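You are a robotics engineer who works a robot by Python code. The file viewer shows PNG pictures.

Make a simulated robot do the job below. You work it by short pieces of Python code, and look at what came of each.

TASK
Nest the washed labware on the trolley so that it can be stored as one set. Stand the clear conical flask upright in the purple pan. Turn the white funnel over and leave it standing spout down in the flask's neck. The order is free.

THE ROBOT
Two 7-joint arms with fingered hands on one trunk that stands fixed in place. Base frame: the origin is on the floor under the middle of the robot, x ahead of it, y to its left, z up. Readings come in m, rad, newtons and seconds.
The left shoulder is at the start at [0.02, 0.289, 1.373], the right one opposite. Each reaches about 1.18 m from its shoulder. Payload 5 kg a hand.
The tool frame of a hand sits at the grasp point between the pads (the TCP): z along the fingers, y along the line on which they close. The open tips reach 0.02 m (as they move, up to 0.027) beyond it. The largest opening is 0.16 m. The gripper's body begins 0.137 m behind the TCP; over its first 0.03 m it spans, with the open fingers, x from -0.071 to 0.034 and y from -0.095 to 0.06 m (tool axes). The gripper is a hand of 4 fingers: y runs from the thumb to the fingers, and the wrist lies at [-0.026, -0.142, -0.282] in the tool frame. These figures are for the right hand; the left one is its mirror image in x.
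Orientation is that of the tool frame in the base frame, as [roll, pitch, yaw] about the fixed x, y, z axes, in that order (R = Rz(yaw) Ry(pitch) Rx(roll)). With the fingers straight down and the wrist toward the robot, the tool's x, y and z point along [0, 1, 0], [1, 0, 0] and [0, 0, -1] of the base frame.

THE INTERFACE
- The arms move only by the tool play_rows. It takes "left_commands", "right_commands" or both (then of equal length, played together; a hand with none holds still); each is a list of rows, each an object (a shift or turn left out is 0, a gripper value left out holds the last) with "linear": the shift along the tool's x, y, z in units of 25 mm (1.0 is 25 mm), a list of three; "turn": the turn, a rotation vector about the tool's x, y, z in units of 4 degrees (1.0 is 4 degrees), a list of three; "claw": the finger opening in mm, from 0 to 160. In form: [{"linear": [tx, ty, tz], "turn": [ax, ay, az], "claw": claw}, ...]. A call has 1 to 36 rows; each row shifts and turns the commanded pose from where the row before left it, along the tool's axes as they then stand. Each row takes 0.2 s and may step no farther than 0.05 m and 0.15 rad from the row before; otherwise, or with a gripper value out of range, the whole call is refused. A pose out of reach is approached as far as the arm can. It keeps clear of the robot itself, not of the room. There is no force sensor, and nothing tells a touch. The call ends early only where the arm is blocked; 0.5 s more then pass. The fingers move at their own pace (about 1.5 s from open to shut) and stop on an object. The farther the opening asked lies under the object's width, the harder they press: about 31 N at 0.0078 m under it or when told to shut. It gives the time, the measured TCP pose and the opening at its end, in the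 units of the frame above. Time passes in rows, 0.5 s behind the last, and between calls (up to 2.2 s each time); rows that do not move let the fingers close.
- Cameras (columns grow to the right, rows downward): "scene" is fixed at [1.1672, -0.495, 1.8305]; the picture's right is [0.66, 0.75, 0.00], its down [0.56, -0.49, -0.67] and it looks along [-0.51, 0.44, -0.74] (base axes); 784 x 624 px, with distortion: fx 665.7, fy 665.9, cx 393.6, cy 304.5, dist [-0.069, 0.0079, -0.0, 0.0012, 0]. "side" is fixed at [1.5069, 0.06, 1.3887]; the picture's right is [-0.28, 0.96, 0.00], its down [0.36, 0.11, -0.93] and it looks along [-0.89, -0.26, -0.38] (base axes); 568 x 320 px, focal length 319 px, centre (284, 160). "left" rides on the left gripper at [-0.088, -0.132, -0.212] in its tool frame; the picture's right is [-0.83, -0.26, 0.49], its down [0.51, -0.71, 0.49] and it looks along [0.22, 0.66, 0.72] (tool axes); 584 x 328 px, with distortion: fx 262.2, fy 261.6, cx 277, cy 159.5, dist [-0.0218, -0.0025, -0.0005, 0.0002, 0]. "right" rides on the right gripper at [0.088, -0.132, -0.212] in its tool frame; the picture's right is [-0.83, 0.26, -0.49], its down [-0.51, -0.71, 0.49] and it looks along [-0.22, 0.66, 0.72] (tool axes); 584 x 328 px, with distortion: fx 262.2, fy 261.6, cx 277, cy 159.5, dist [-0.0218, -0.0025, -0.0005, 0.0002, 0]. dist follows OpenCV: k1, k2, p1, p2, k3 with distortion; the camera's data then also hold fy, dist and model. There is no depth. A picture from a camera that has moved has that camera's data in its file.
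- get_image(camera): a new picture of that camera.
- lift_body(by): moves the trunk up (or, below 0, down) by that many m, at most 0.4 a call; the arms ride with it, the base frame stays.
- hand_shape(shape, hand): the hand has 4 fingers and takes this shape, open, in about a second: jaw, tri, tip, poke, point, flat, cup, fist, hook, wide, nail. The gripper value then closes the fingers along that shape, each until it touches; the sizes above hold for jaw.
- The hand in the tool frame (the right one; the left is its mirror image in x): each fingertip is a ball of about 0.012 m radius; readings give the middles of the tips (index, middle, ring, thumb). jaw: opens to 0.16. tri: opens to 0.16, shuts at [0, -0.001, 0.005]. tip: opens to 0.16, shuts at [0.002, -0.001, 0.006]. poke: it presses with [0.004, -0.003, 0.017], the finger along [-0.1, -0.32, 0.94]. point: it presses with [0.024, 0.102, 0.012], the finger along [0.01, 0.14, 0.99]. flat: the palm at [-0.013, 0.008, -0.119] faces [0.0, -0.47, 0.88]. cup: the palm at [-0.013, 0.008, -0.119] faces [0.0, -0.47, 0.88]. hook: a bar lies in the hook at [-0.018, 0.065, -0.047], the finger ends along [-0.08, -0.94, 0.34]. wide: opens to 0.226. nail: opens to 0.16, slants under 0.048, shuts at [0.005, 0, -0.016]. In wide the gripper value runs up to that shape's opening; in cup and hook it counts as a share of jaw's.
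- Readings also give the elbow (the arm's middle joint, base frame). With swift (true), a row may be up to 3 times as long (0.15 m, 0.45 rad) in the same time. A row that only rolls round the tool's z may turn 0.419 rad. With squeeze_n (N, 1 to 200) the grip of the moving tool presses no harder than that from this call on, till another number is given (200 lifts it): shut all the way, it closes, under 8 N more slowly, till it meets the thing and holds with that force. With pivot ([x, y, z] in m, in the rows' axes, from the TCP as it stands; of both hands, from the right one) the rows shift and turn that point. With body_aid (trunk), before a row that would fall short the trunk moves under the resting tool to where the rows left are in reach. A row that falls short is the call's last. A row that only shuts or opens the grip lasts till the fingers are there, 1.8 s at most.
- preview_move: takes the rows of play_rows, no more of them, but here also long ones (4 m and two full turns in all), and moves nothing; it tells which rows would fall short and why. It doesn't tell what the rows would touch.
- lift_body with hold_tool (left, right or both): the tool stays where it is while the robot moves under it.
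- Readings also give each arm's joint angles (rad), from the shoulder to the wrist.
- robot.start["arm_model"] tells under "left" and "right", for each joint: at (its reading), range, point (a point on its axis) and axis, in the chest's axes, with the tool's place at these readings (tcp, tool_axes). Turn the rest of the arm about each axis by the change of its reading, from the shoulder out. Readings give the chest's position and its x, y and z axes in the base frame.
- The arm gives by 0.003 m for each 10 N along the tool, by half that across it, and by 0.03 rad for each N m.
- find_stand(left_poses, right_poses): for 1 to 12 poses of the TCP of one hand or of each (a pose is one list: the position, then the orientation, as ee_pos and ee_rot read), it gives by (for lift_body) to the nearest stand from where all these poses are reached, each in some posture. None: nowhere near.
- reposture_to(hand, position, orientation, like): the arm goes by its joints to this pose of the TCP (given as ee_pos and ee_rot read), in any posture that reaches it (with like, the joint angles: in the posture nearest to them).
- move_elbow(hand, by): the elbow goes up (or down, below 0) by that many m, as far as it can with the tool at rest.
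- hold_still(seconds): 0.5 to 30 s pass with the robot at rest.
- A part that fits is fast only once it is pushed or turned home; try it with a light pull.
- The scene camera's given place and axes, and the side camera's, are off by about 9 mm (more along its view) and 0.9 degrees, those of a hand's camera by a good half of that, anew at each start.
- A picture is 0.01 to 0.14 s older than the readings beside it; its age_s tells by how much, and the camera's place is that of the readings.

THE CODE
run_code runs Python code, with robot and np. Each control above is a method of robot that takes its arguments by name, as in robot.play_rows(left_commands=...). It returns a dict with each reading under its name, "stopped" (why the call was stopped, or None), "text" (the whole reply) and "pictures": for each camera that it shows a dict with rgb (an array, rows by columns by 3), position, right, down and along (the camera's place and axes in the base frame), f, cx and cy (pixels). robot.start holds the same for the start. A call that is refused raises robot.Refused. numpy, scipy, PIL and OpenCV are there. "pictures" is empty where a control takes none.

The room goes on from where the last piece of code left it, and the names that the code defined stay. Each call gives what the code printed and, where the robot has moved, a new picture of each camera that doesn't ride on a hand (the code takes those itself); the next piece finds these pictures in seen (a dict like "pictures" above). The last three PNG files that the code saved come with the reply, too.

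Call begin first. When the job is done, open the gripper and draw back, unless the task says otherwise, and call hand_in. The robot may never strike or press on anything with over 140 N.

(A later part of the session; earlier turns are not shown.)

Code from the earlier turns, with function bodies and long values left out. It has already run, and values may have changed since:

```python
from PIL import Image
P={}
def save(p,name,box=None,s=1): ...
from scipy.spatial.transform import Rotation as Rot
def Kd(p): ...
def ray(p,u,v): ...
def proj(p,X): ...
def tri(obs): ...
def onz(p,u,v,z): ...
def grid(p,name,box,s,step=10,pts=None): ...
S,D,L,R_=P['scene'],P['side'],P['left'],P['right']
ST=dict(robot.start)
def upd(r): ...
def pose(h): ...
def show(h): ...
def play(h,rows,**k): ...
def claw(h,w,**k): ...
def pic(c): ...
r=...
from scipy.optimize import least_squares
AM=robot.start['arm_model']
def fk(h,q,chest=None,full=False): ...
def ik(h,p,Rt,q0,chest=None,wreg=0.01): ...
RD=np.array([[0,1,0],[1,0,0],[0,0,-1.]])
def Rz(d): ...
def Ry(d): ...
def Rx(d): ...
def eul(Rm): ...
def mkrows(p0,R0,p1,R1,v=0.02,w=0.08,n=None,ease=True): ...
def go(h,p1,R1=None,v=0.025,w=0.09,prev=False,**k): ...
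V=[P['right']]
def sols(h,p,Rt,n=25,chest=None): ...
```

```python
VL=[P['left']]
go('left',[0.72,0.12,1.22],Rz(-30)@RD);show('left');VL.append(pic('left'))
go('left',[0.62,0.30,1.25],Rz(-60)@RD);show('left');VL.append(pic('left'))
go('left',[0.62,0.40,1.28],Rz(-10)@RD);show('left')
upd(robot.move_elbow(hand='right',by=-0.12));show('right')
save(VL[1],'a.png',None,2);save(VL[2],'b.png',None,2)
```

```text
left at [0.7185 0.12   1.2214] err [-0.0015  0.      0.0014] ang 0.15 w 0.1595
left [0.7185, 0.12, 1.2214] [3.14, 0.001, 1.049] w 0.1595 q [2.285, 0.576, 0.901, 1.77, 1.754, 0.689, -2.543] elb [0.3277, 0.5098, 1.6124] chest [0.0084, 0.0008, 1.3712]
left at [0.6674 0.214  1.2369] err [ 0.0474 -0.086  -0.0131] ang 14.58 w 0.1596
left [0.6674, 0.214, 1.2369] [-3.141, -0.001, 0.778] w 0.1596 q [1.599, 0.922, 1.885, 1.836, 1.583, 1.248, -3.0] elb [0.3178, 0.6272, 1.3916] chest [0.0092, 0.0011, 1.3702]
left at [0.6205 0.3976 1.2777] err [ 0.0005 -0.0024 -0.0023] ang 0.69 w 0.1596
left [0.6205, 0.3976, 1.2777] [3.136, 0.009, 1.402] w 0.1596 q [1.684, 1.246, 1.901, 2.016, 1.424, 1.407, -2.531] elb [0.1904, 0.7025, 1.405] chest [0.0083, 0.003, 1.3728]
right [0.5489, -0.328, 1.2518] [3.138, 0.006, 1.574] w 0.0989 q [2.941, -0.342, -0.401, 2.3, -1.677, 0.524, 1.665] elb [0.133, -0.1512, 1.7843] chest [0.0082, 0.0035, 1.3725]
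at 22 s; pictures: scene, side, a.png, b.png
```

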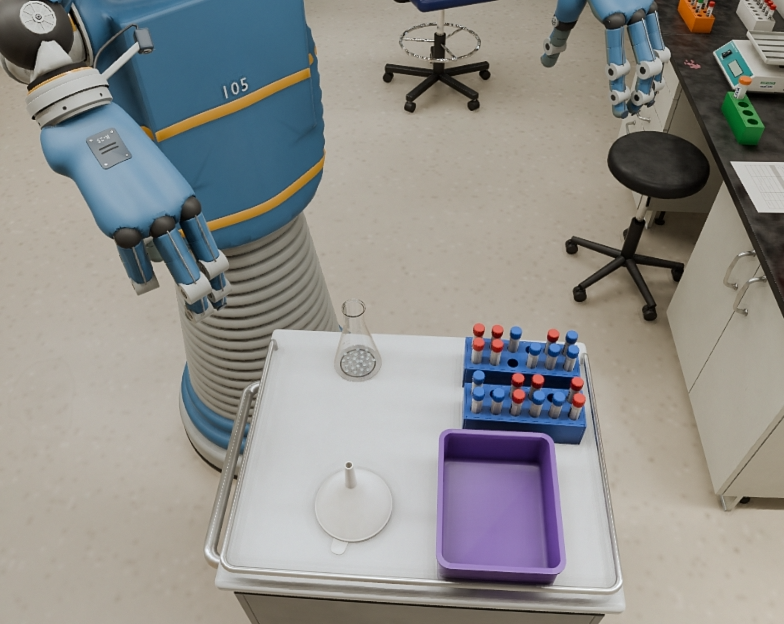

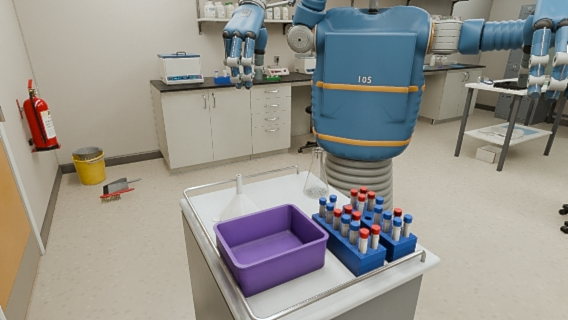

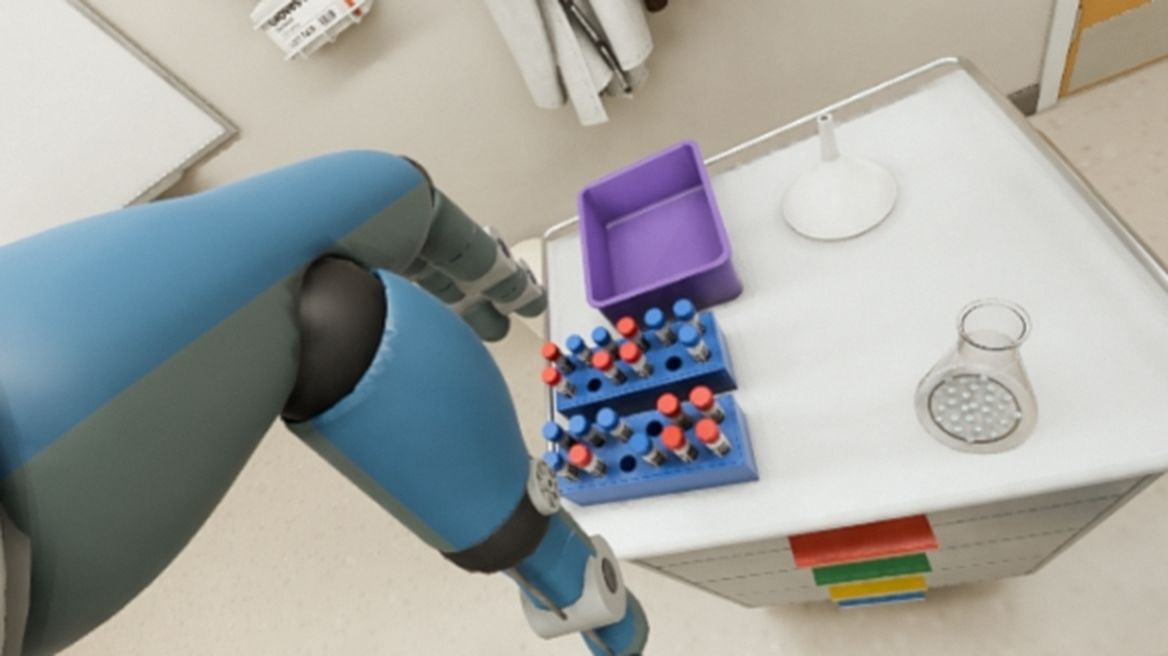

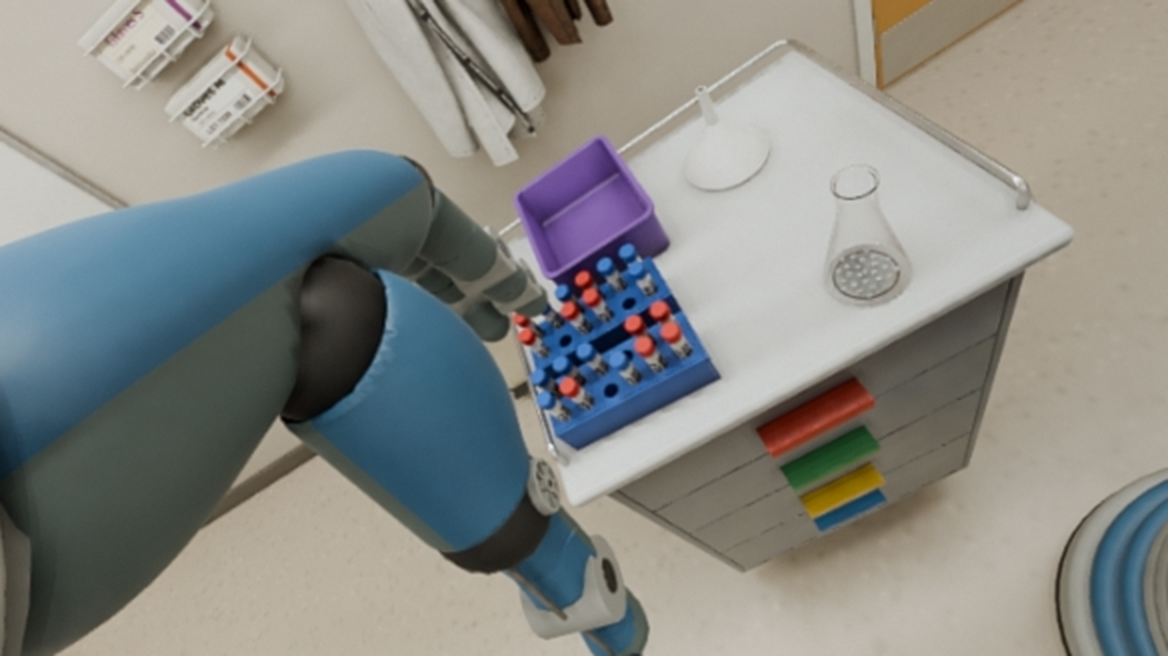

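```python
q,e,a=ik('right',np.array([0.62,-0.33,1.25]),RD,np.array([2.2,0.5,0.8,2.1,-2.0,-0.8,1.6]));print(q,e,a,fk('right',q,full=True)[2][3])
upd(robot.reposture_to(hand='right',position=[0.62,-0.33,1.25],orientation=eul(RD),like=q.tolist()));show('right')
V.append(pic('right'))
go('right',[0.70,-0.30,1.17],Rz(-25)@RD);show('right');V.append(pic('right'))
go('right',[0.62,-0.15,1.19],Rz(15)@RD);show('right');V.append(pic('right'))
save(V[-3],'a.png',None,2);save(V[-2],'b.png',None,2);save(V[-1],'r.png',None,2)
```

```text
[ 2.5557  0.994   0.7627  2.0959 -1.6713 -1.0286  1.0561] 3.5290797579382287e-06 3.208435927429314e-05 [ 0.1853 -0.6456  1.582 ]
right [0.6204, -0.3312, 1.25] [-3.14, 0.001, 1.572] w 0.0989 q [2.574, 1.002, 0.766, 2.121, -1.674, -1.044, 1.068] elb [0.1815, -0.6529, 1.5805] chest [0.0082, 0.0009, 1.3735]
right at [ 0.6995 -0.2967  1.1692] err [-0.0005  0.0033 -0.0008] ang 0.25 w 0.0989
right [0.6995, -0.2967, 1.1692] [-3.138, -0.002, 1.136] w 0.0989 q [2.346, 0.686, 0.761, 1.962, -1.813, -1.119, 1.681] elb [0.2933, -0.5551, 1.6056] chest [0.0084, 0.0011, 1.3725]
right at [ 0.6204 -0.1511  1.1891] err [ 0.0004 -0.0011 -0.0009] ang 0.52 w 0.0989
right [0.6204, -0.1511, 1.1891] [3.141, 0.009, 1.831] w 0.0989 q [2.365, 0.691, 0.881, 2.135, -1.78, -0.864, 1.241] elb [0.2876, -0.5514, 1.6166] chest [0.0088, 0.0027, 1.3717]
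at 33 s; pictures: scene, side, a.png, b.png, r.png
```

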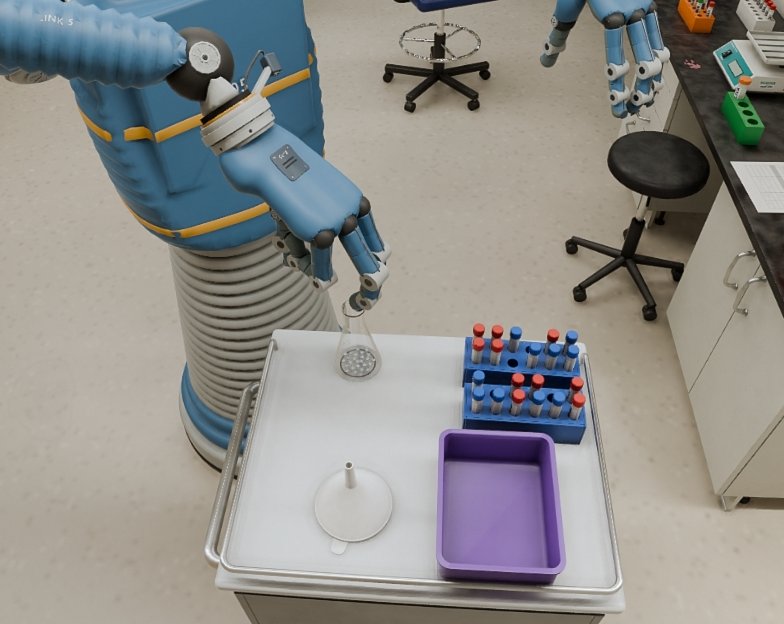

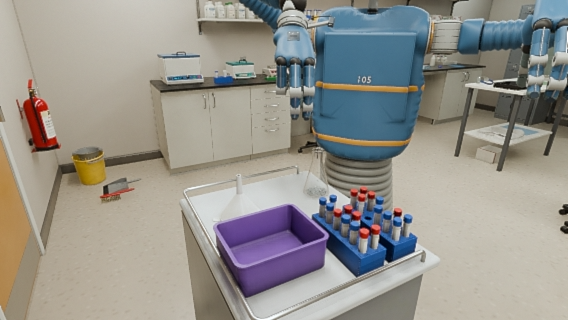

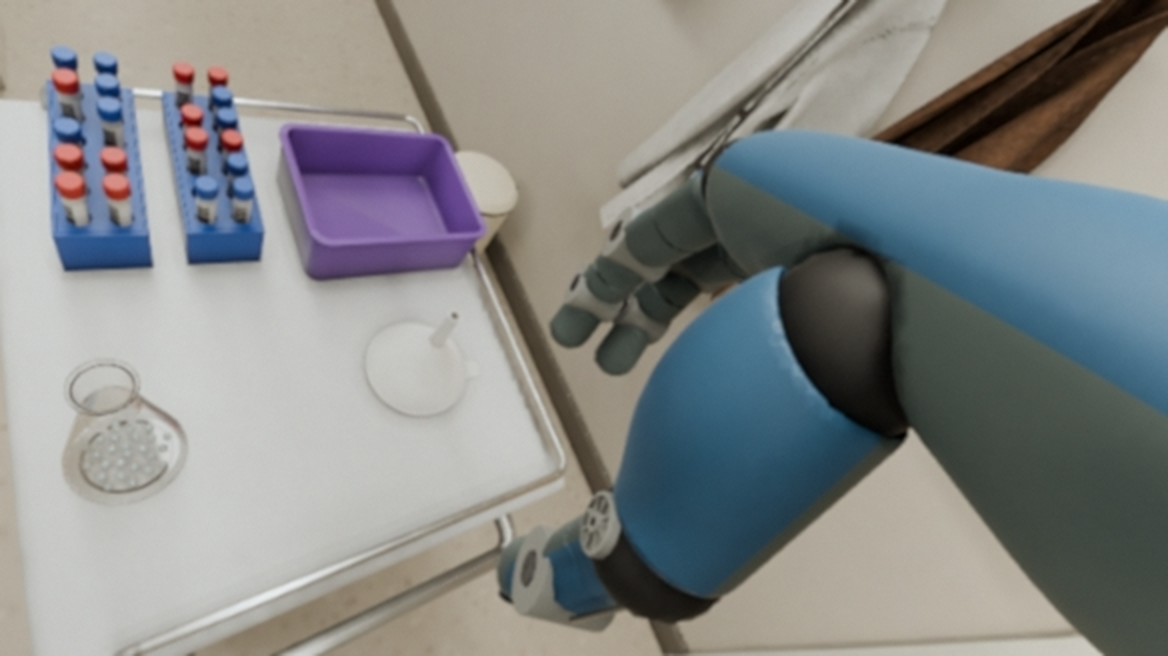

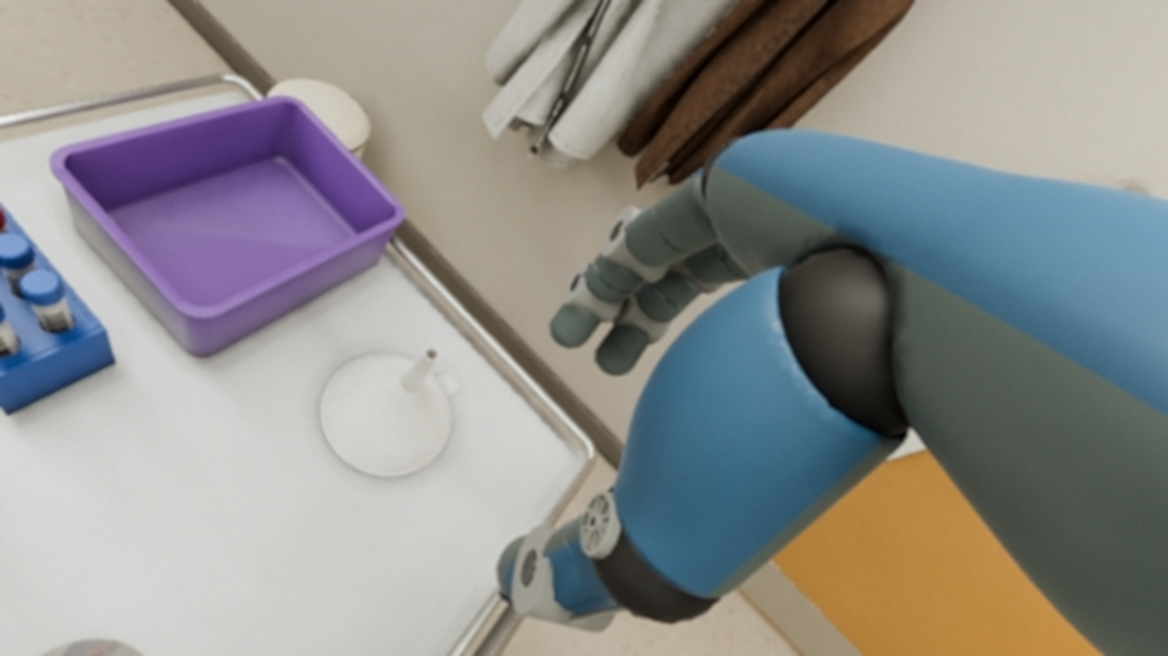

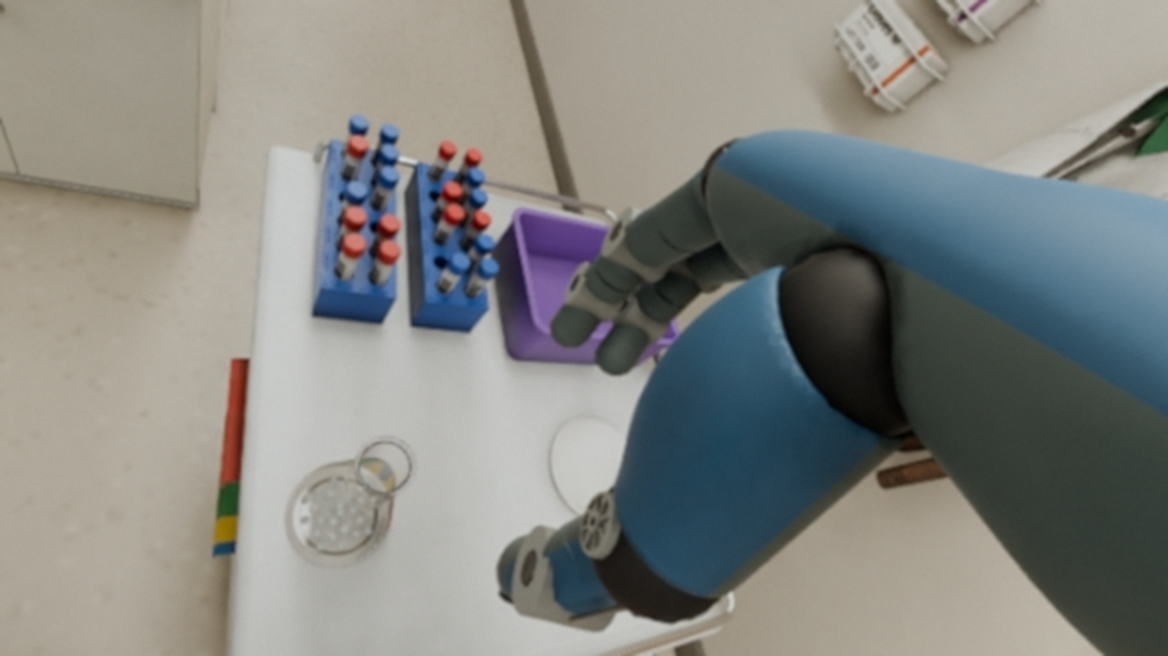

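```python
def c2(d,s=2,o=(0,0)): return {k:((x+.5)/s-.5+o[0],(y+.5)/s-.5+o[1]) for k,(x,y) in d.items()}
OBS=[('right',V[0],c2(dict(tip=(373,218),fm=(54,234),A=(40,95),B=(79,99),C=(157,106),D=(190,108),E=(173,20),F=(142,15),G=(38,16),r1a=(35,175),r1b=(113,177),r2a=(145,177),r2b=(210,179)))),
('right',V[1],c2(dict(tip=(480,268),fm=(182,308),A=(137,140),B=(177,143),C=(254,148),D=(286,150),E=(260,49),F=(229,46),G=(126,49),r1a=(124,221),r1b=(201,222),r2a=(234,219),r2b=(298,219)))),
('right',V[2],c2(dict(tip=(455,316),fm=(102,387),A=(70,185),B=(116,186),C=(205,188),D=(242,189),E=(218,77),F=(183,73),G=(65,82),r1a=(64,269),r1b=(151,266),r2a=(189,263),r2b=(260,260)))),
('right',V[3],c2(dict(tip=(432,354),D=(42,287),r2a=(8,414),r2b=(115,363)))),
('right',V[4],c2(dict(fm=(385,466),A=(352,245),B=(388,252),C=(459,264),D=(488,268),E=(473,157),F=(447,151),G=(357,147),r1a=(312,316),r1b=(382,323),r2a=(411,326),r2b=(471,332)))),
('left',VL[0],c2(dict(tip=(1105,272),A=(767,550),B=(778,516),C=(798,442),D=(809,411),E=(659,375),F=(648,399),G=(642,495)))),
('left',VL[1],c2(dict(tip=(825,118),fm=(994,324),A=(708,431),B=(702,398),C=(690,337),D=(684,309),E=(551,351),F=(551,376),G=(580,456),r1a=(758,480),r2a=(737,388)))),
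('left',VL[2],c2(dict(tip=(701,90),fm=(855,182),A=(670,332),B=(659,311),C=(637,270),D=(627,252),F=(527,337),G=(568,387),r1a=(720,377)))),
('scene',S,c2(dict(tip=(448,554),fm=(460,83),A=(837,149),B=(835,192),C=(836,290),D=(834,341),E=(1137,359),F=(1131,311),G=(1059,165),r1b=(788,320),r2b=(788,446)),3,(200,280))),
('side',D,c2(dict(tip=(343,227),fm=(740,97),A=(967,300),B=(920,311),C=(816,340),D=(763,354),E=(972,515),F=(1028,495),G=(1139,409)),5,(170,130)))]
CAMS=['right','left','scene','side']
def corr(p,x):
    M=np.stack([p['right'],p['down'],p['along']],1)
    U,_,Vt=np.linalg.svd(M);M=U@Vt
    q=dict(p);q['position']=np.array(p['position'])+M@x[:3]
    M2=M@Rot.from_rotvec(x[3:6]).as_matrix()
    q['right'],q['down'],q['along']=M2.T
    return q
def BA(OBS,extra=None):
    names=sorted({k for _,_,d in OBS for k in d})
    X0=np.array([tri([(p,*d[k]) for _,p,d in OBS if k in d])[0] for k in names])
    nv=len(OBS)
    def f(z,pr=False):
        cal=z[:24].reshape(4,6);pv=z[24:24+6*nv].reshape(nv,6);X=z[24+6*nv:].reshape(-1,3);r=[]
        for j,(c,p,d) in enumerate(OBS):
            pp=corr(p,cal[CAMS.index(c)]+pv[j]);ks=list(d)
            e=proj(pp,X[[names.index(k) for k in ks]])-np.array([d[k] for k in ks])
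            if pr:print(c,np.round(np.sqrt((e**2).mean()),2),np.round(np.abs(e).max(),2),ks[np.abs(e).max(1).argmax()])
            r.append(e.ravel()/.5)
            r.append(pv[j]/np.array([.0005]*3+[.002]*3)*(1 if c in('left','right') else 100))
        for i,c in enumerate(CAMS):
            r.append(cal[i]/(np.array([.003,.003,.004]+[.006]*3)*(1 if i<2 else 1.8)))
        if extra: r.append(extra(cal))
        return np.concatenate(r)
    s=least_squares(f,np.r_[np.zeros(24+6*nv),X0.ravel()],loss='soft_l1',x_scale=.01)
    f(s.x,True);cov=np.linalg.inv(s.jac.T@s.jac);sd=np.sqrt(np.diag(cov))
    CAL=dict(zip(CAMS,s.x[:24].reshape(4,6)));print(CAL);print(sd[:24].reshape(4,6))
    X=dict(zip(names,s.x[24+6*nv:].reshape(-1,3)))
    for k,ss in zip(names,sd[24+6*nv:].reshape(-1,3)):print(k,X[k],ss)
    return CAL,X
CAL,XP=BA(OBS)
def cp(c,p): return corr(p,CAL[c])
p=cp('right',V[4]);t,Rm=pose('right')
tips=np.array(ST['right_fingertips'])@Rm.T+t
print(proj(p,tips)*2+.5,proj(V[4],tips)*2+.5)
grid(p,'r.png',(230,120,360,328),6,pts=tips)
```

```text
right 0.29 0.61 E
right 0.3 0.79 fm
right 0.24 0.64 D
right 0.18 0.26 tip
right 0.33 0.84 A
left 0.4 0.78 G
left 0.22 0.48 D
left 0.23 0.45 D
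scene 0.93 3.3 r2b
side 0.17 0.39 fm
{'right': array([-0.0016,  0.0015,  0.0092, -0.0026, -0.0018, -0.0035]), 'left': array([-0.0005,  0.0006, -0.0087,  0.0055, -0.0005,  0.0073]), 'scene': array([-0.0059,  0.0006, -0.0216, -0.0003, -0.0074,  0.0063]), 'side': array([ 0.0002, -0.0041,  0.0065,  0.0057,  0.0049, -0.002 ])}
[[0.0021 0.0023 0.0035 0.0035 0.0033 0.0033]
 [0.0022 0.0024 0.0035 0.0038 0.004  0.0039]
 [0.006  0.0045 0.0052 0.0045 0.0057 0.0041]
 [0.0039 0.0054 0.0042 0.006  0.0045 0.0053]]
A [0.7364 0.0483 1.0166] [0.0019 0.0016 0.0038]
B [0.7566 0.0264 1.0166] [0.0019 0.0016 0.0038]
C [ 0.8016 -0.0201  1.0162] [0.0019 0.0016 0.0038]
D [ 0.8224 -0.0421  1.0168] [0.0019 0.0016 0.0038]
E [0.9309 0.0611 1.0162] [0.0021 0.0018 0.0038]
F [0.9101 0.083  1.0155] [0.0021 0.0018 0.0039]
G [0.8242 0.1294 1.0161] [0.0019 0.0017 0.0039]
fm [ 0.5975 -0.0987  1.0631] [0.0019 0.0016 0.0036]
r1a [0.7104 0.0495 0.9232] [0.002  0.0018 0.004 ]
r1b [0.7552 0.0015 0.9221] [0.0021 0.0019 0.0042]
r2a [ 0.7759 -0.0204  0.9243] [0.0021 0.0019 0.0042]
r2b [ 0.8169 -0.0694  0.9308] [0.0026 0.002  0.0049]
tip [ 0.7995 -0.2709  1.0431] [0.002  0.0018 0.0037]
[[565.6953 328.6204]
 [608.7246 355.5602]
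 [781.7311 434.773 ]
 [522.1412 567.2477]] [[561.793  332.1616]
 [603.6905 358.1181]
 [766.8526 433.9012]
 [519.7253 562.2623]]
at 33 s; pictures: r.png
```

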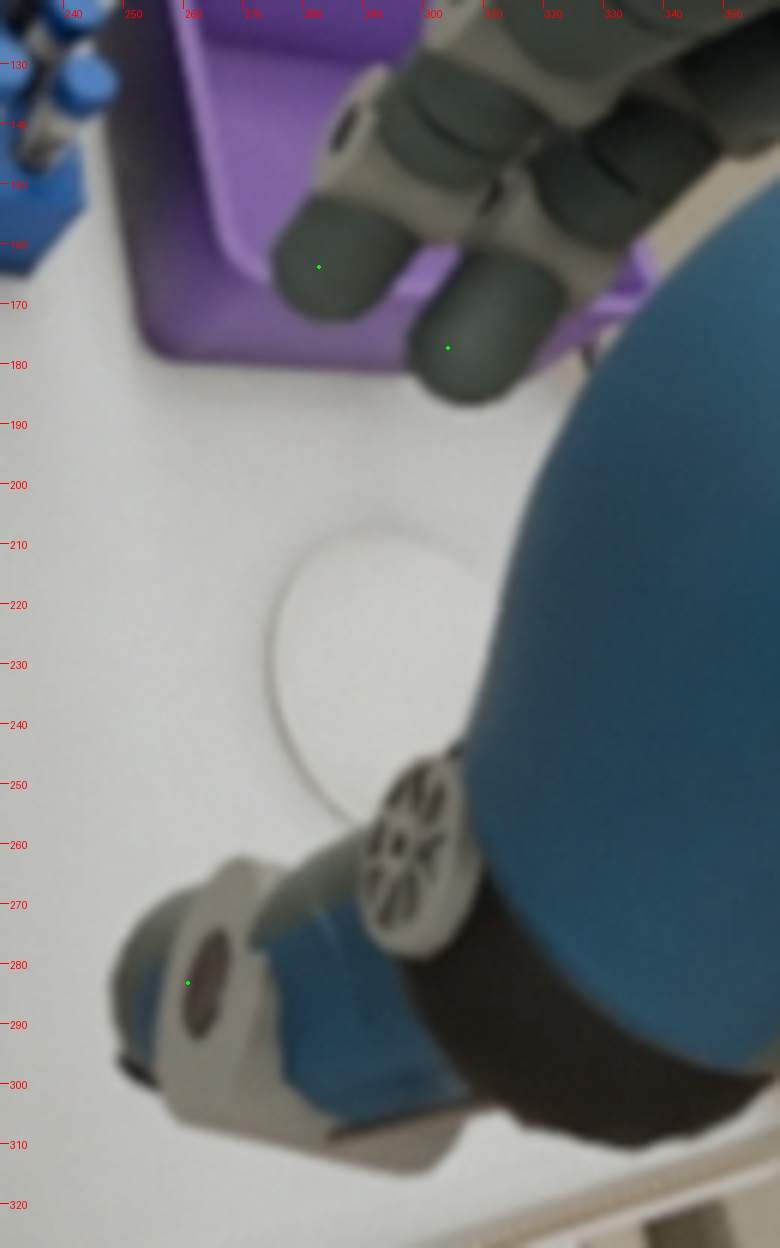

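```python
OBS[8][2].pop('r2b',None)
tipsR=tips.copy()
def extra(cal):
    return ((proj(corr(V[4],cal[0]),tipsR[[0,1,3]])-np.array([[284.5,163.5],[307.3,177],[261.5,284]]))/np.array([[1,1],[1,1],[1.5,3]])).ravel()
CAL,XP=BA(OBS,extra)
def circ(c,r,ax=(0,0,1),n=36):
    ax=np.array(ax,float);ax/=np.linalg.norm(ax);a=np.cross(ax,[1,0,0.01]);a/=np.linalg.norm(a);b=np.cross(ax,a)
    th=np.linspace(0,2*np.pi,n,endpoint=False)
    return np.array(c)+r*(np.outer(np.cos(th),a)+np.outer(np.sin(th),b))
def tile(items,name,sz=480):
    ims=[]
    for p,c,half,pts in items:
        u,v=proj(p,c)[0];u=int(u);v=int(v)
        grid(p,'/tmp/t.png',(u-half,v-half,u+half,v+half),sz/(2*half),pts=pts,step=20 if half>40 else 10);ims.append(Image.open('/tmp/t.png').copy())
    nc=min(3,len(ims));W=Image.new('RGB',(sz*nc,sz*((len(ims)+nc-1)//nc)))
    for i,im in enumerate(ims):W.paste(im,(sz*(i%nc),sz*(i//nc)))
    W.save(name)
fm=XP['fm'];tp=XP['tip'];ZT=0.921
pts=np.r_[circ(fm,.0205),circ([fm[0],fm[1],ZT+.012],.042)]
c=fm-[0,0,.07]
tile([(cp('scene',S),c,50,pts),(cp('side',D),c,35,pts),(cp('right',V[1]),c,45,pts),(cp('right',V[4]),c,45,pts),(cp('left',VL[1]),c,50,pts),(cp('left',VL[2]),c,45,pts)],'a.png')
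pts=np.r_[circ(tp,.0055,n=8),circ(tp-[0,0,.052],.008,n=8),circ([tp[0],tp[1],ZT+.002],.06)]
c=tp-[0,0,.08]
tile([(cp('scene',S),c,55,pts),(cp('side',D),c,35,pts),(cp('right',V[1]),c,40,pts),(cp('right',V[3]),c,45,pts),(cp('left',VL[1]),c,45,pts),(cp('left',VL[0]),c,50,pts)],'b.png')
```

```text
right 0.28 0.65 E
right 0.31 0.81 fm
right 0.23 0.67 D
right 0.17 0.32 tip
right 0.32 0.86 A
left 0.4 0.79 G
left 0.2 0.44 D
left 0.24 0.41 D
scene 0.25 0.62 D
side 0.17 0.39 fm
{'right': array([-0.0031,  0.0023,  0.0119, -0.0024, -0.0028, -0.0038]), 'left': array([ 0.0002,  0.0021, -0.0059,  0.0049, -0.    ,  0.0072]), 'scene': array([-0.0076,  0.0026, -0.0163, -0.0003, -0.005 ,  0.0041]), 'side': array([ 0.0006, -0.0033,  0.0079,  0.0034,  0.0051, -0.0021])}
[[0.0013 0.0013 0.0027 0.0035 0.0034 0.0032]
 [0.0019 0.0023 0.0027 0.0039 0.0038 0.0038]
 [0.0062 0.0048 0.0044 0.0047 0.006  0.004 ]
 [0.0039 0.0048 0.0041 0.0055 0.0045 0.0053]]
A [0.7367 0.0489 1.014 ] [0.0016 0.0014 0.0028]
B [0.7568 0.0269 1.0139] [0.0017 0.0013 0.0027]
C [ 0.8017 -0.0194  1.0136] [0.0017 0.0013 0.0027]
D [ 0.8226 -0.0415  1.0141] [0.0017 0.0013 0.0027]
E [0.9307 0.0617 1.0138] [0.002  0.0015 0.0029]
F [0.9099 0.0835 1.0131] [0.0019 0.0015 0.0029]
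G [0.8242 0.1298 1.0136] [0.0018 0.0015 0.0029]
fm [ 0.5981 -0.0981  1.0601] [0.0015 0.0012 0.0025]
r1a [0.7106 0.0501 0.9206] [0.0017 0.0016 0.0031]
r1b [0.7556 0.0023 0.9194] [0.0018 0.0016 0.0032]
r2a [ 0.7762 -0.0197  0.9216] [0.0019 0.0016 0.0033]
r2b [ 0.8183 -0.0684  0.9259] [0.0025 0.0017 0.0039]
tip [ 0.7999 -0.27    1.0405] [0.0017 0.0013 0.0025]
at 33 s; pictures: a.png, t.png, b.png
```

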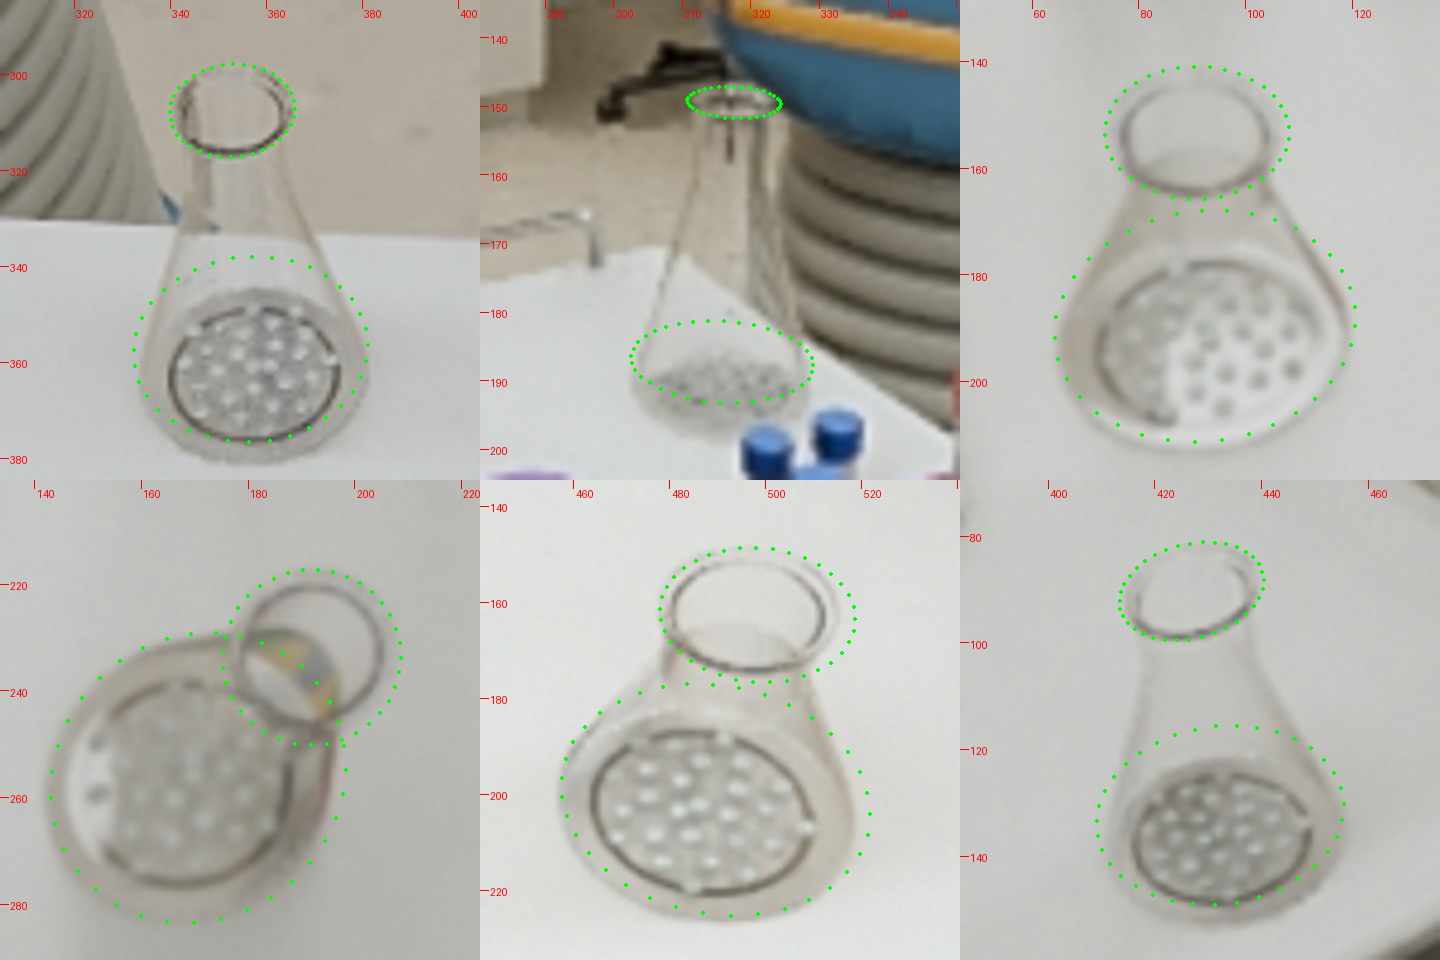

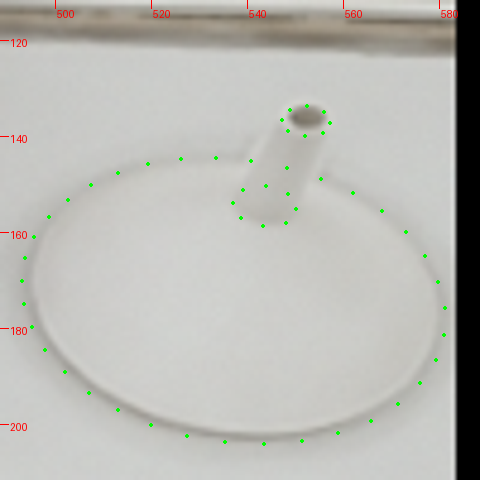

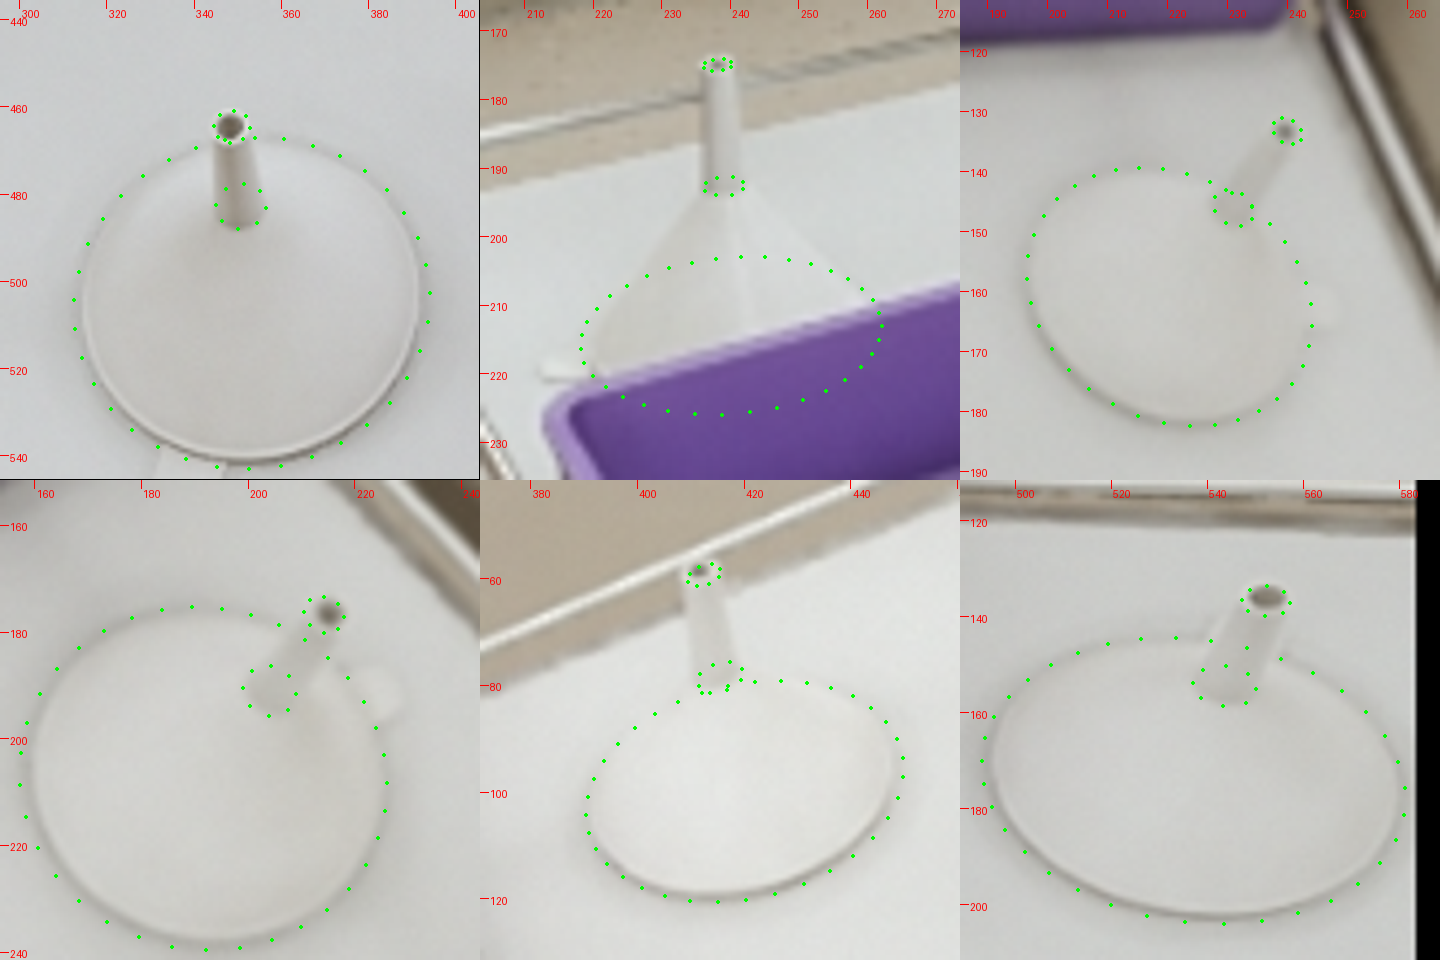

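```python
Sc,Dc=cp('scene',S),cp('side',D)
cs=[tri([(Sc,443,431.5),(cp('right',V[0]),128,78.5),(Dc,289,204),(cp('left',VL[0]),443,185)]),
tri([(Sc,550,436),(cp('right',V[0]),116.5,32),(Dc,327,235),(cp('left',VL[0]),362,169)]),
tri([(Sc,563,570),(cp('right',V[0]),191,41.5),(Dc,240,267),(cp('left',VL[0]),385,98)]),
tri([(Sc,440,565),(cp('right',V[0]),206,81),(Dc,214.5,225),(cp('left',VL[0]),464,99)])]
for c in cs:print(c)
PANC=np.mean([c[0] for c in cs],0);print(PANC)
claw('right',90)
go('right',[fm[0]-.002,fm[1],1.11],RD,v=.015);show('right')
V.append(pic('right'));p=cp('right',V[-1])
grid(p,'r.png',(120,120,380,328),5,pts=circ(fm,.0195))
```

```text
(array([ 0.8286, -0.1195,  0.9941]), [array([-0.2,  0.8]), array([ 1.2, -0.2]), array([ 1.4, -0.1]), array([1. , 0.4])])
(array([ 0.9375, -0.0123,  0.9975]), [array([-1.9,  1. ]), array([ 0.2, -0.9]), array([-0.6, -0. ]), array([-1.3,  1.1])])
(array([ 1.076 , -0.1477,  0.9947]), [array([-0.9,  0.1]), array([ 0.3, -0.5]), array([-0.6, -0. ]), array([-0.5,  1. ])])
(array([ 0.9654, -0.2564,  0.9932]), [array([ 0.1, -2.1]), array([1.4, 0.5]), array([-0.3,  0.1]), array([-1.2,  1. ])])
[ 0.9519 -0.134   0.9949]
right at [ 0.595  -0.0975  1.1125] err [-0.0011  0.0006  0.0025] ang 0.23 w 0.0898
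right [0.595, -0.0975, 1.1125] [3.138, 0.0, 1.569] w 0.0898 q [2.238, 0.482, 0.899, 2.197, -1.993, -1.038, 1.833] elb [0.3559, -0.4732, 1.611] chest [0.0089, 0.0029, 1.3698]
at 36 s; pictures: scene, side, r.png
```

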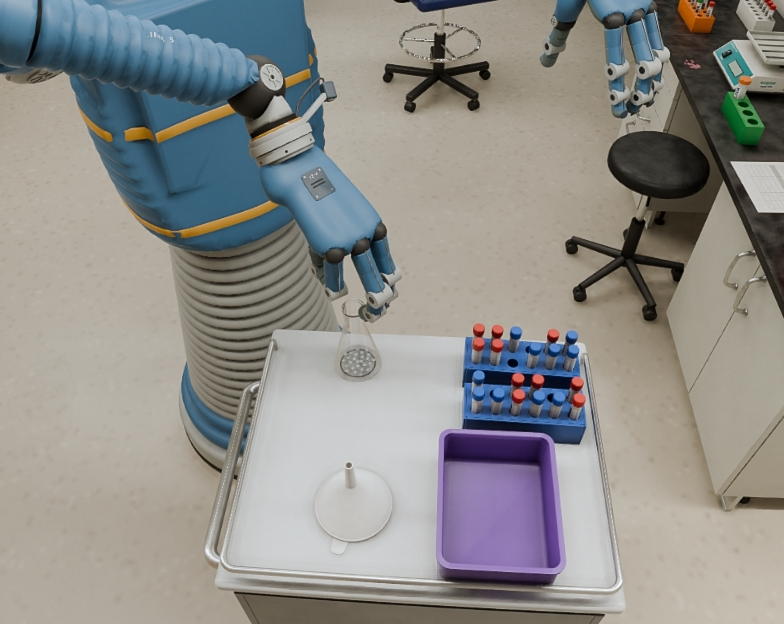

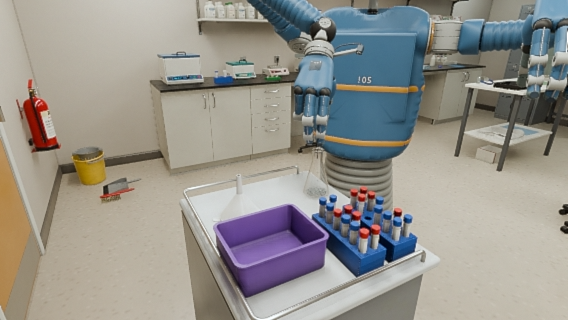

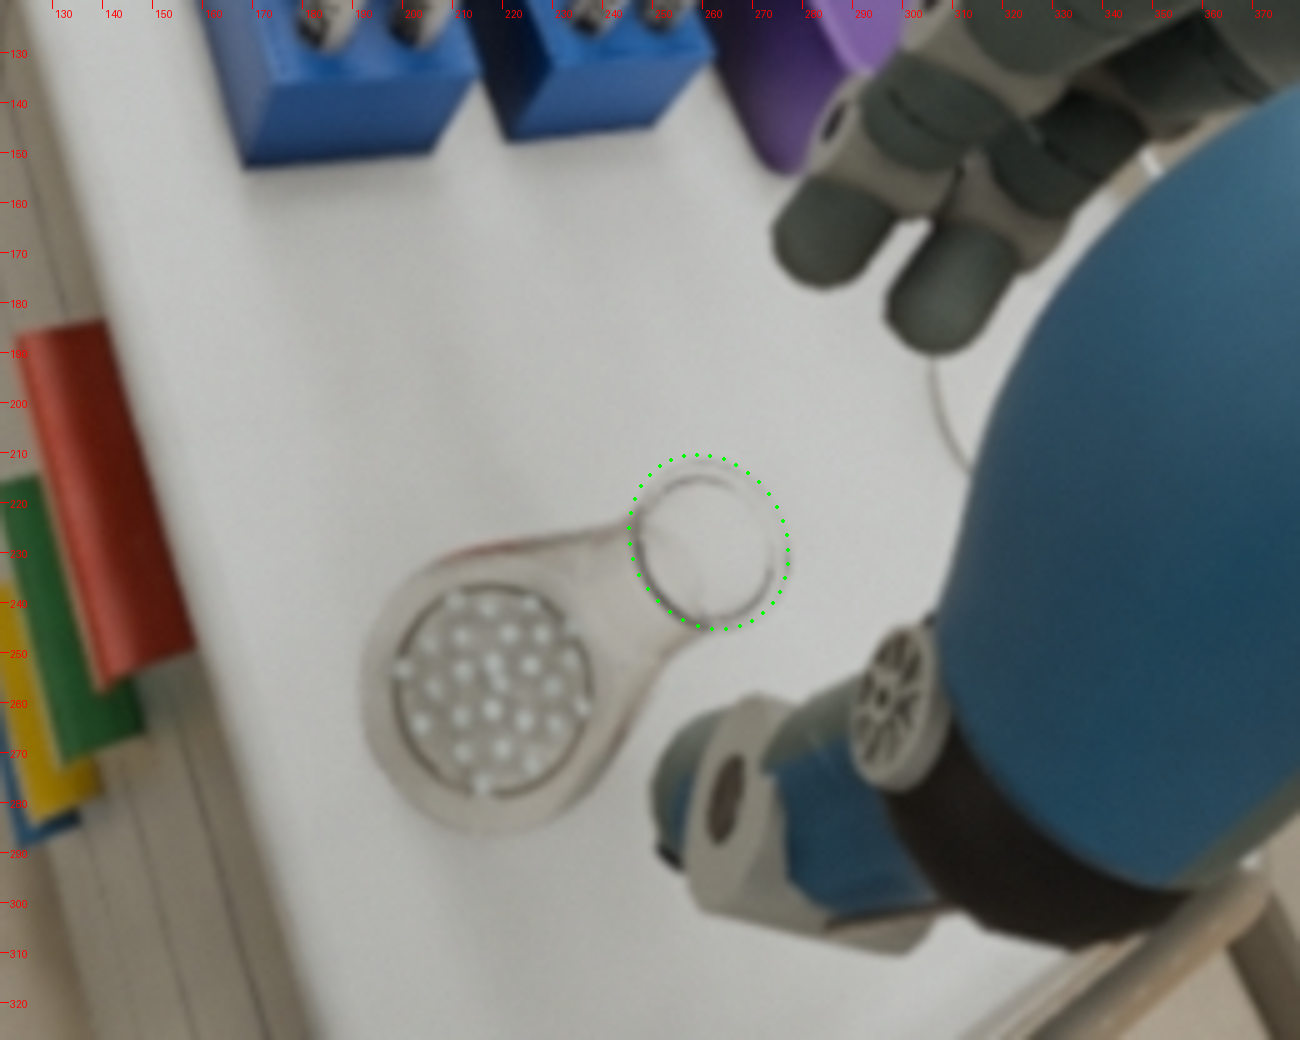

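```python
tgt=np.array([fm[0]-.002,fm[1],1.047])
go('right',tgt,RD,v=.01)
claw('right',50);print(ST['right_fingertips']);show('right')
V.append(pic('right'));p=cp('right',V[-1])
grid(p,'r.png',(160,110,380,300),5,pts=circ(fm,.0195))
def fixed(c,half=(60,35),pts=None,name='a.png'):
    a=cp('scene',pic('scene'));b=cp('side',pic('side'))
    tile([(a,c,half[0],pts),(b,c,half[1],pts)],name,sz=700);return a,b
_=fixed(fm-[0,0,.03])
```

```text
right at [ 0.5974 -0.0993  1.0454] err [ 0.0013 -0.0012 -0.0016] ang 0.16 w 0.0898
[[0.0149, 0.0347, 0.0057], [-0.0167, 0.035, 0.0064], [-0.0444, -0.0106, -0.0894], [-0.0001, -0.0329, 0.0045]]
right [0.5973, -0.0994, 1.0453] [3.139, 0.0, 1.569] w 0.0477 q [2.115, 0.454, 0.853, 2.189, -2.161, -1.04, 1.939] elb [0.384, -0.4619, 1.5705] chest [0.009, 0.0027, 1.3702]
at 40 s; pictures: scene, side, r.png, t.png, a.png
```

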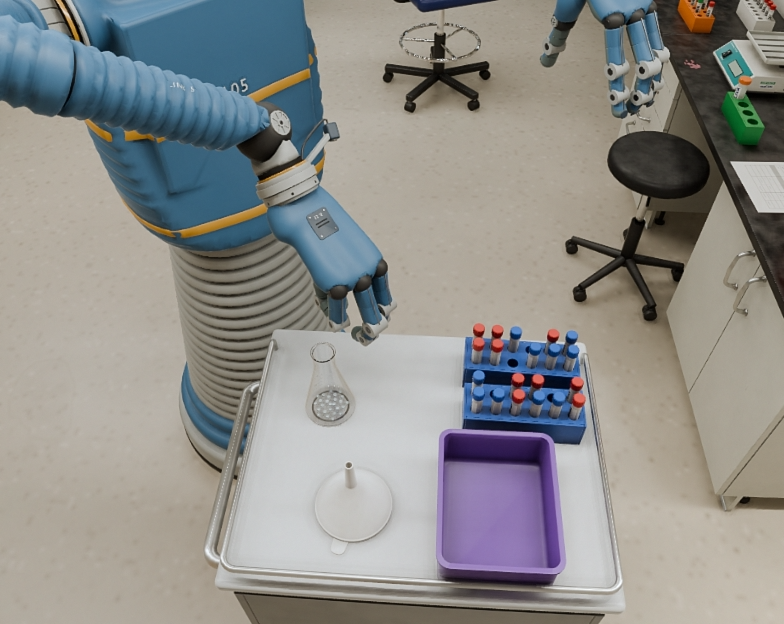

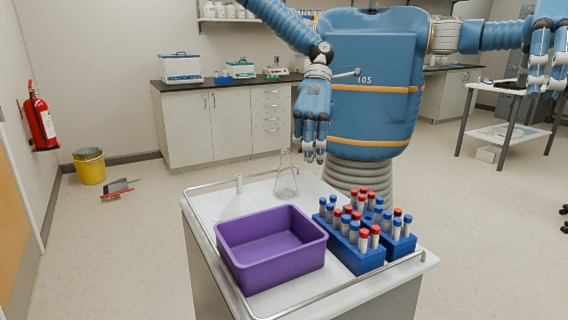

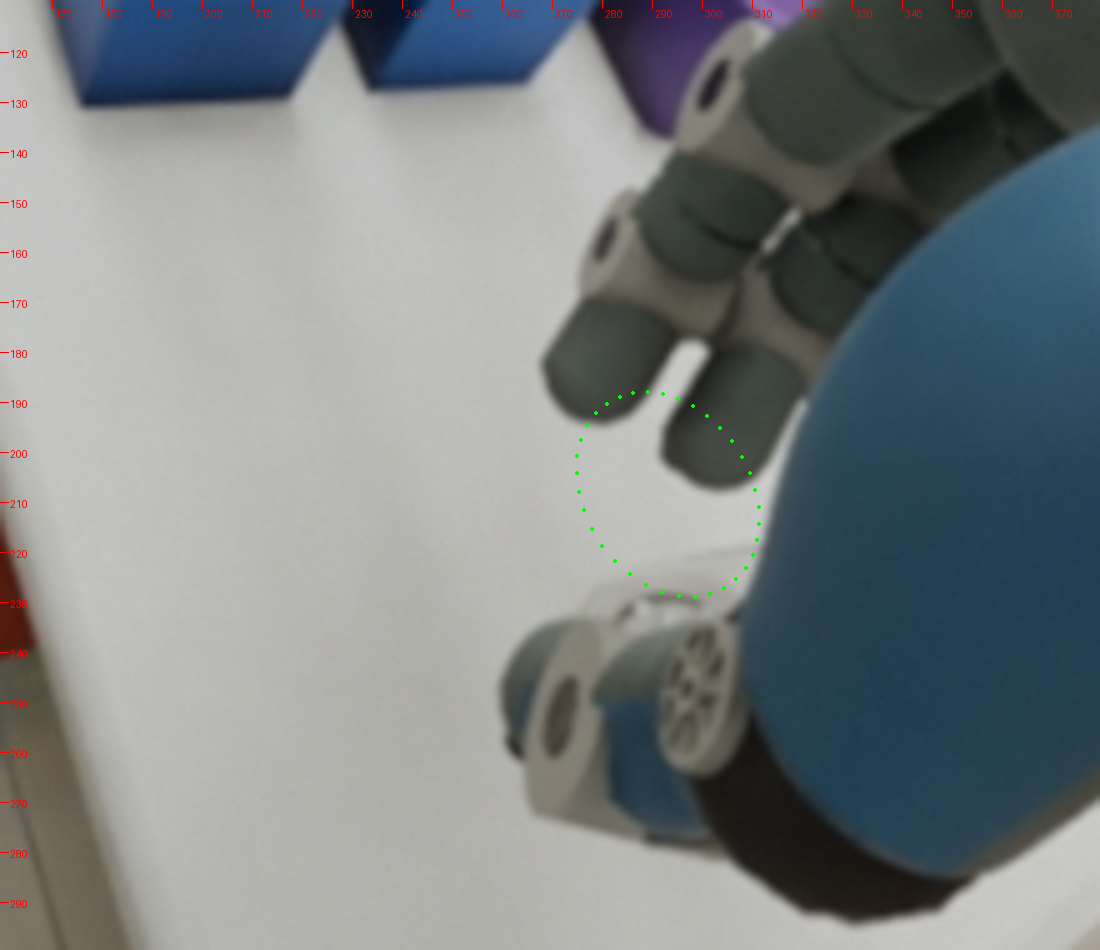

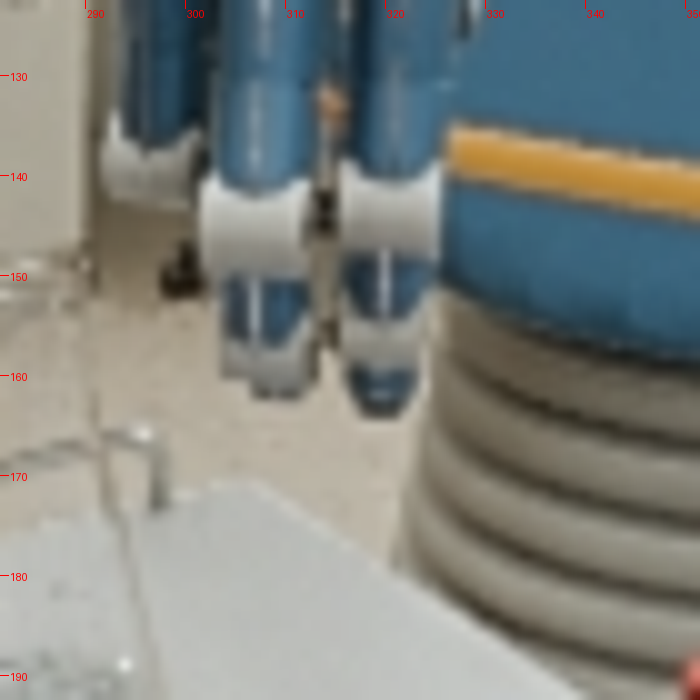

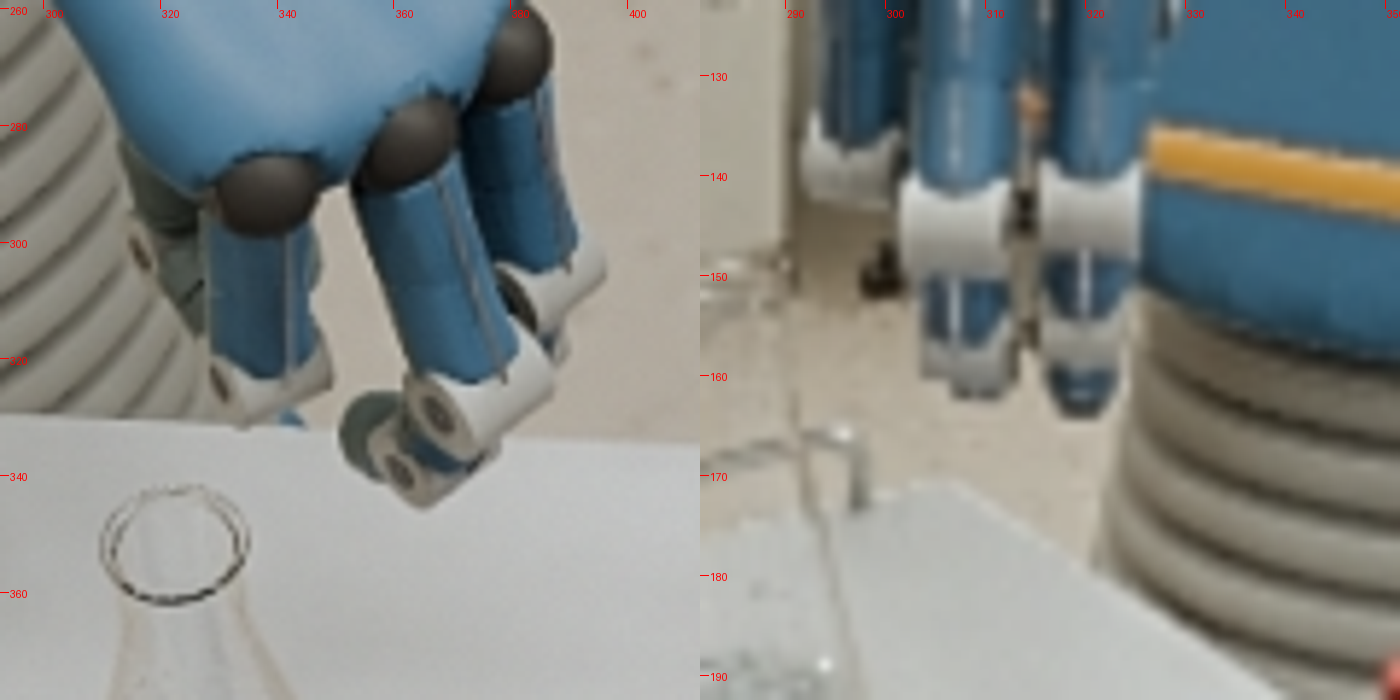

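```python
def tile(items,name,sz=480):
    ims=[]
    for p,c,half,pts in items:
        u,v=proj(p,c)[0];u=int(u);v=int(v)
        import io;b=io.BytesIO();b.name='x.png'
        grid(p,b,(u-half,v-half,u+half,v+half),sz/(2*half),pts=pts,step=20 if half>40 else 10);b.seek(0);ims.append(Image.open(b).copy())
    nc=min(3,len(ims));W=Image.new('RGB',(sz*nc,sz*((len(ims)+nc-1)//nc)))
    for i,im in enumerate(ims):W.paste(im,(sz*(i%nc),sz*(i//nc)))
    W.save(name)
print(ST['text'])
go('right',[0.597,-0.1,1.16],RD,v=.015)
print(ST['right_width'],ST['right_fingertips'])
go('right',[0.58,-0.25,1.19],RD,v=.02)
V.append(pic('right'));p=cp('right',V[-1]);save(p,'r.png',None,2)
f2=onz(Sc,322.5,352,1.06);print(f2)
a,b=cp('scene',pic('scene')),cp('side',pic('side'))
pts=circ(f2,.0195)
tile([(a,f2-[0,0,.07],55,pts),(b,f2-[0,0,.07],35,pts),(p,f2-[0,0,.07],50,pts)],'a.png')
save(a,'b.png',(200,280,640,624),3)
```

```text
taken
right at [ 0.5979 -0.0992  1.1587] err [ 0.0009  0.0008 -0.0013] ang 0.32 w 0.0485
0.0485 [[0.015, 0.037, 0.0072], [-0.0165, 0.0365, 0.0073], [-0.0453, -0.011, -0.0878], [0.0, -0.0391, 0.005]]
right at [ 0.5797 -0.2496  1.1909] err [-0.0003  0.0004  0.0009] ang 0.58 w 0.0485
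[ 0.6374 -0.1881  1.06  ]
at 45 s; pictures: scene, side, r.png, a.png, b.png
```

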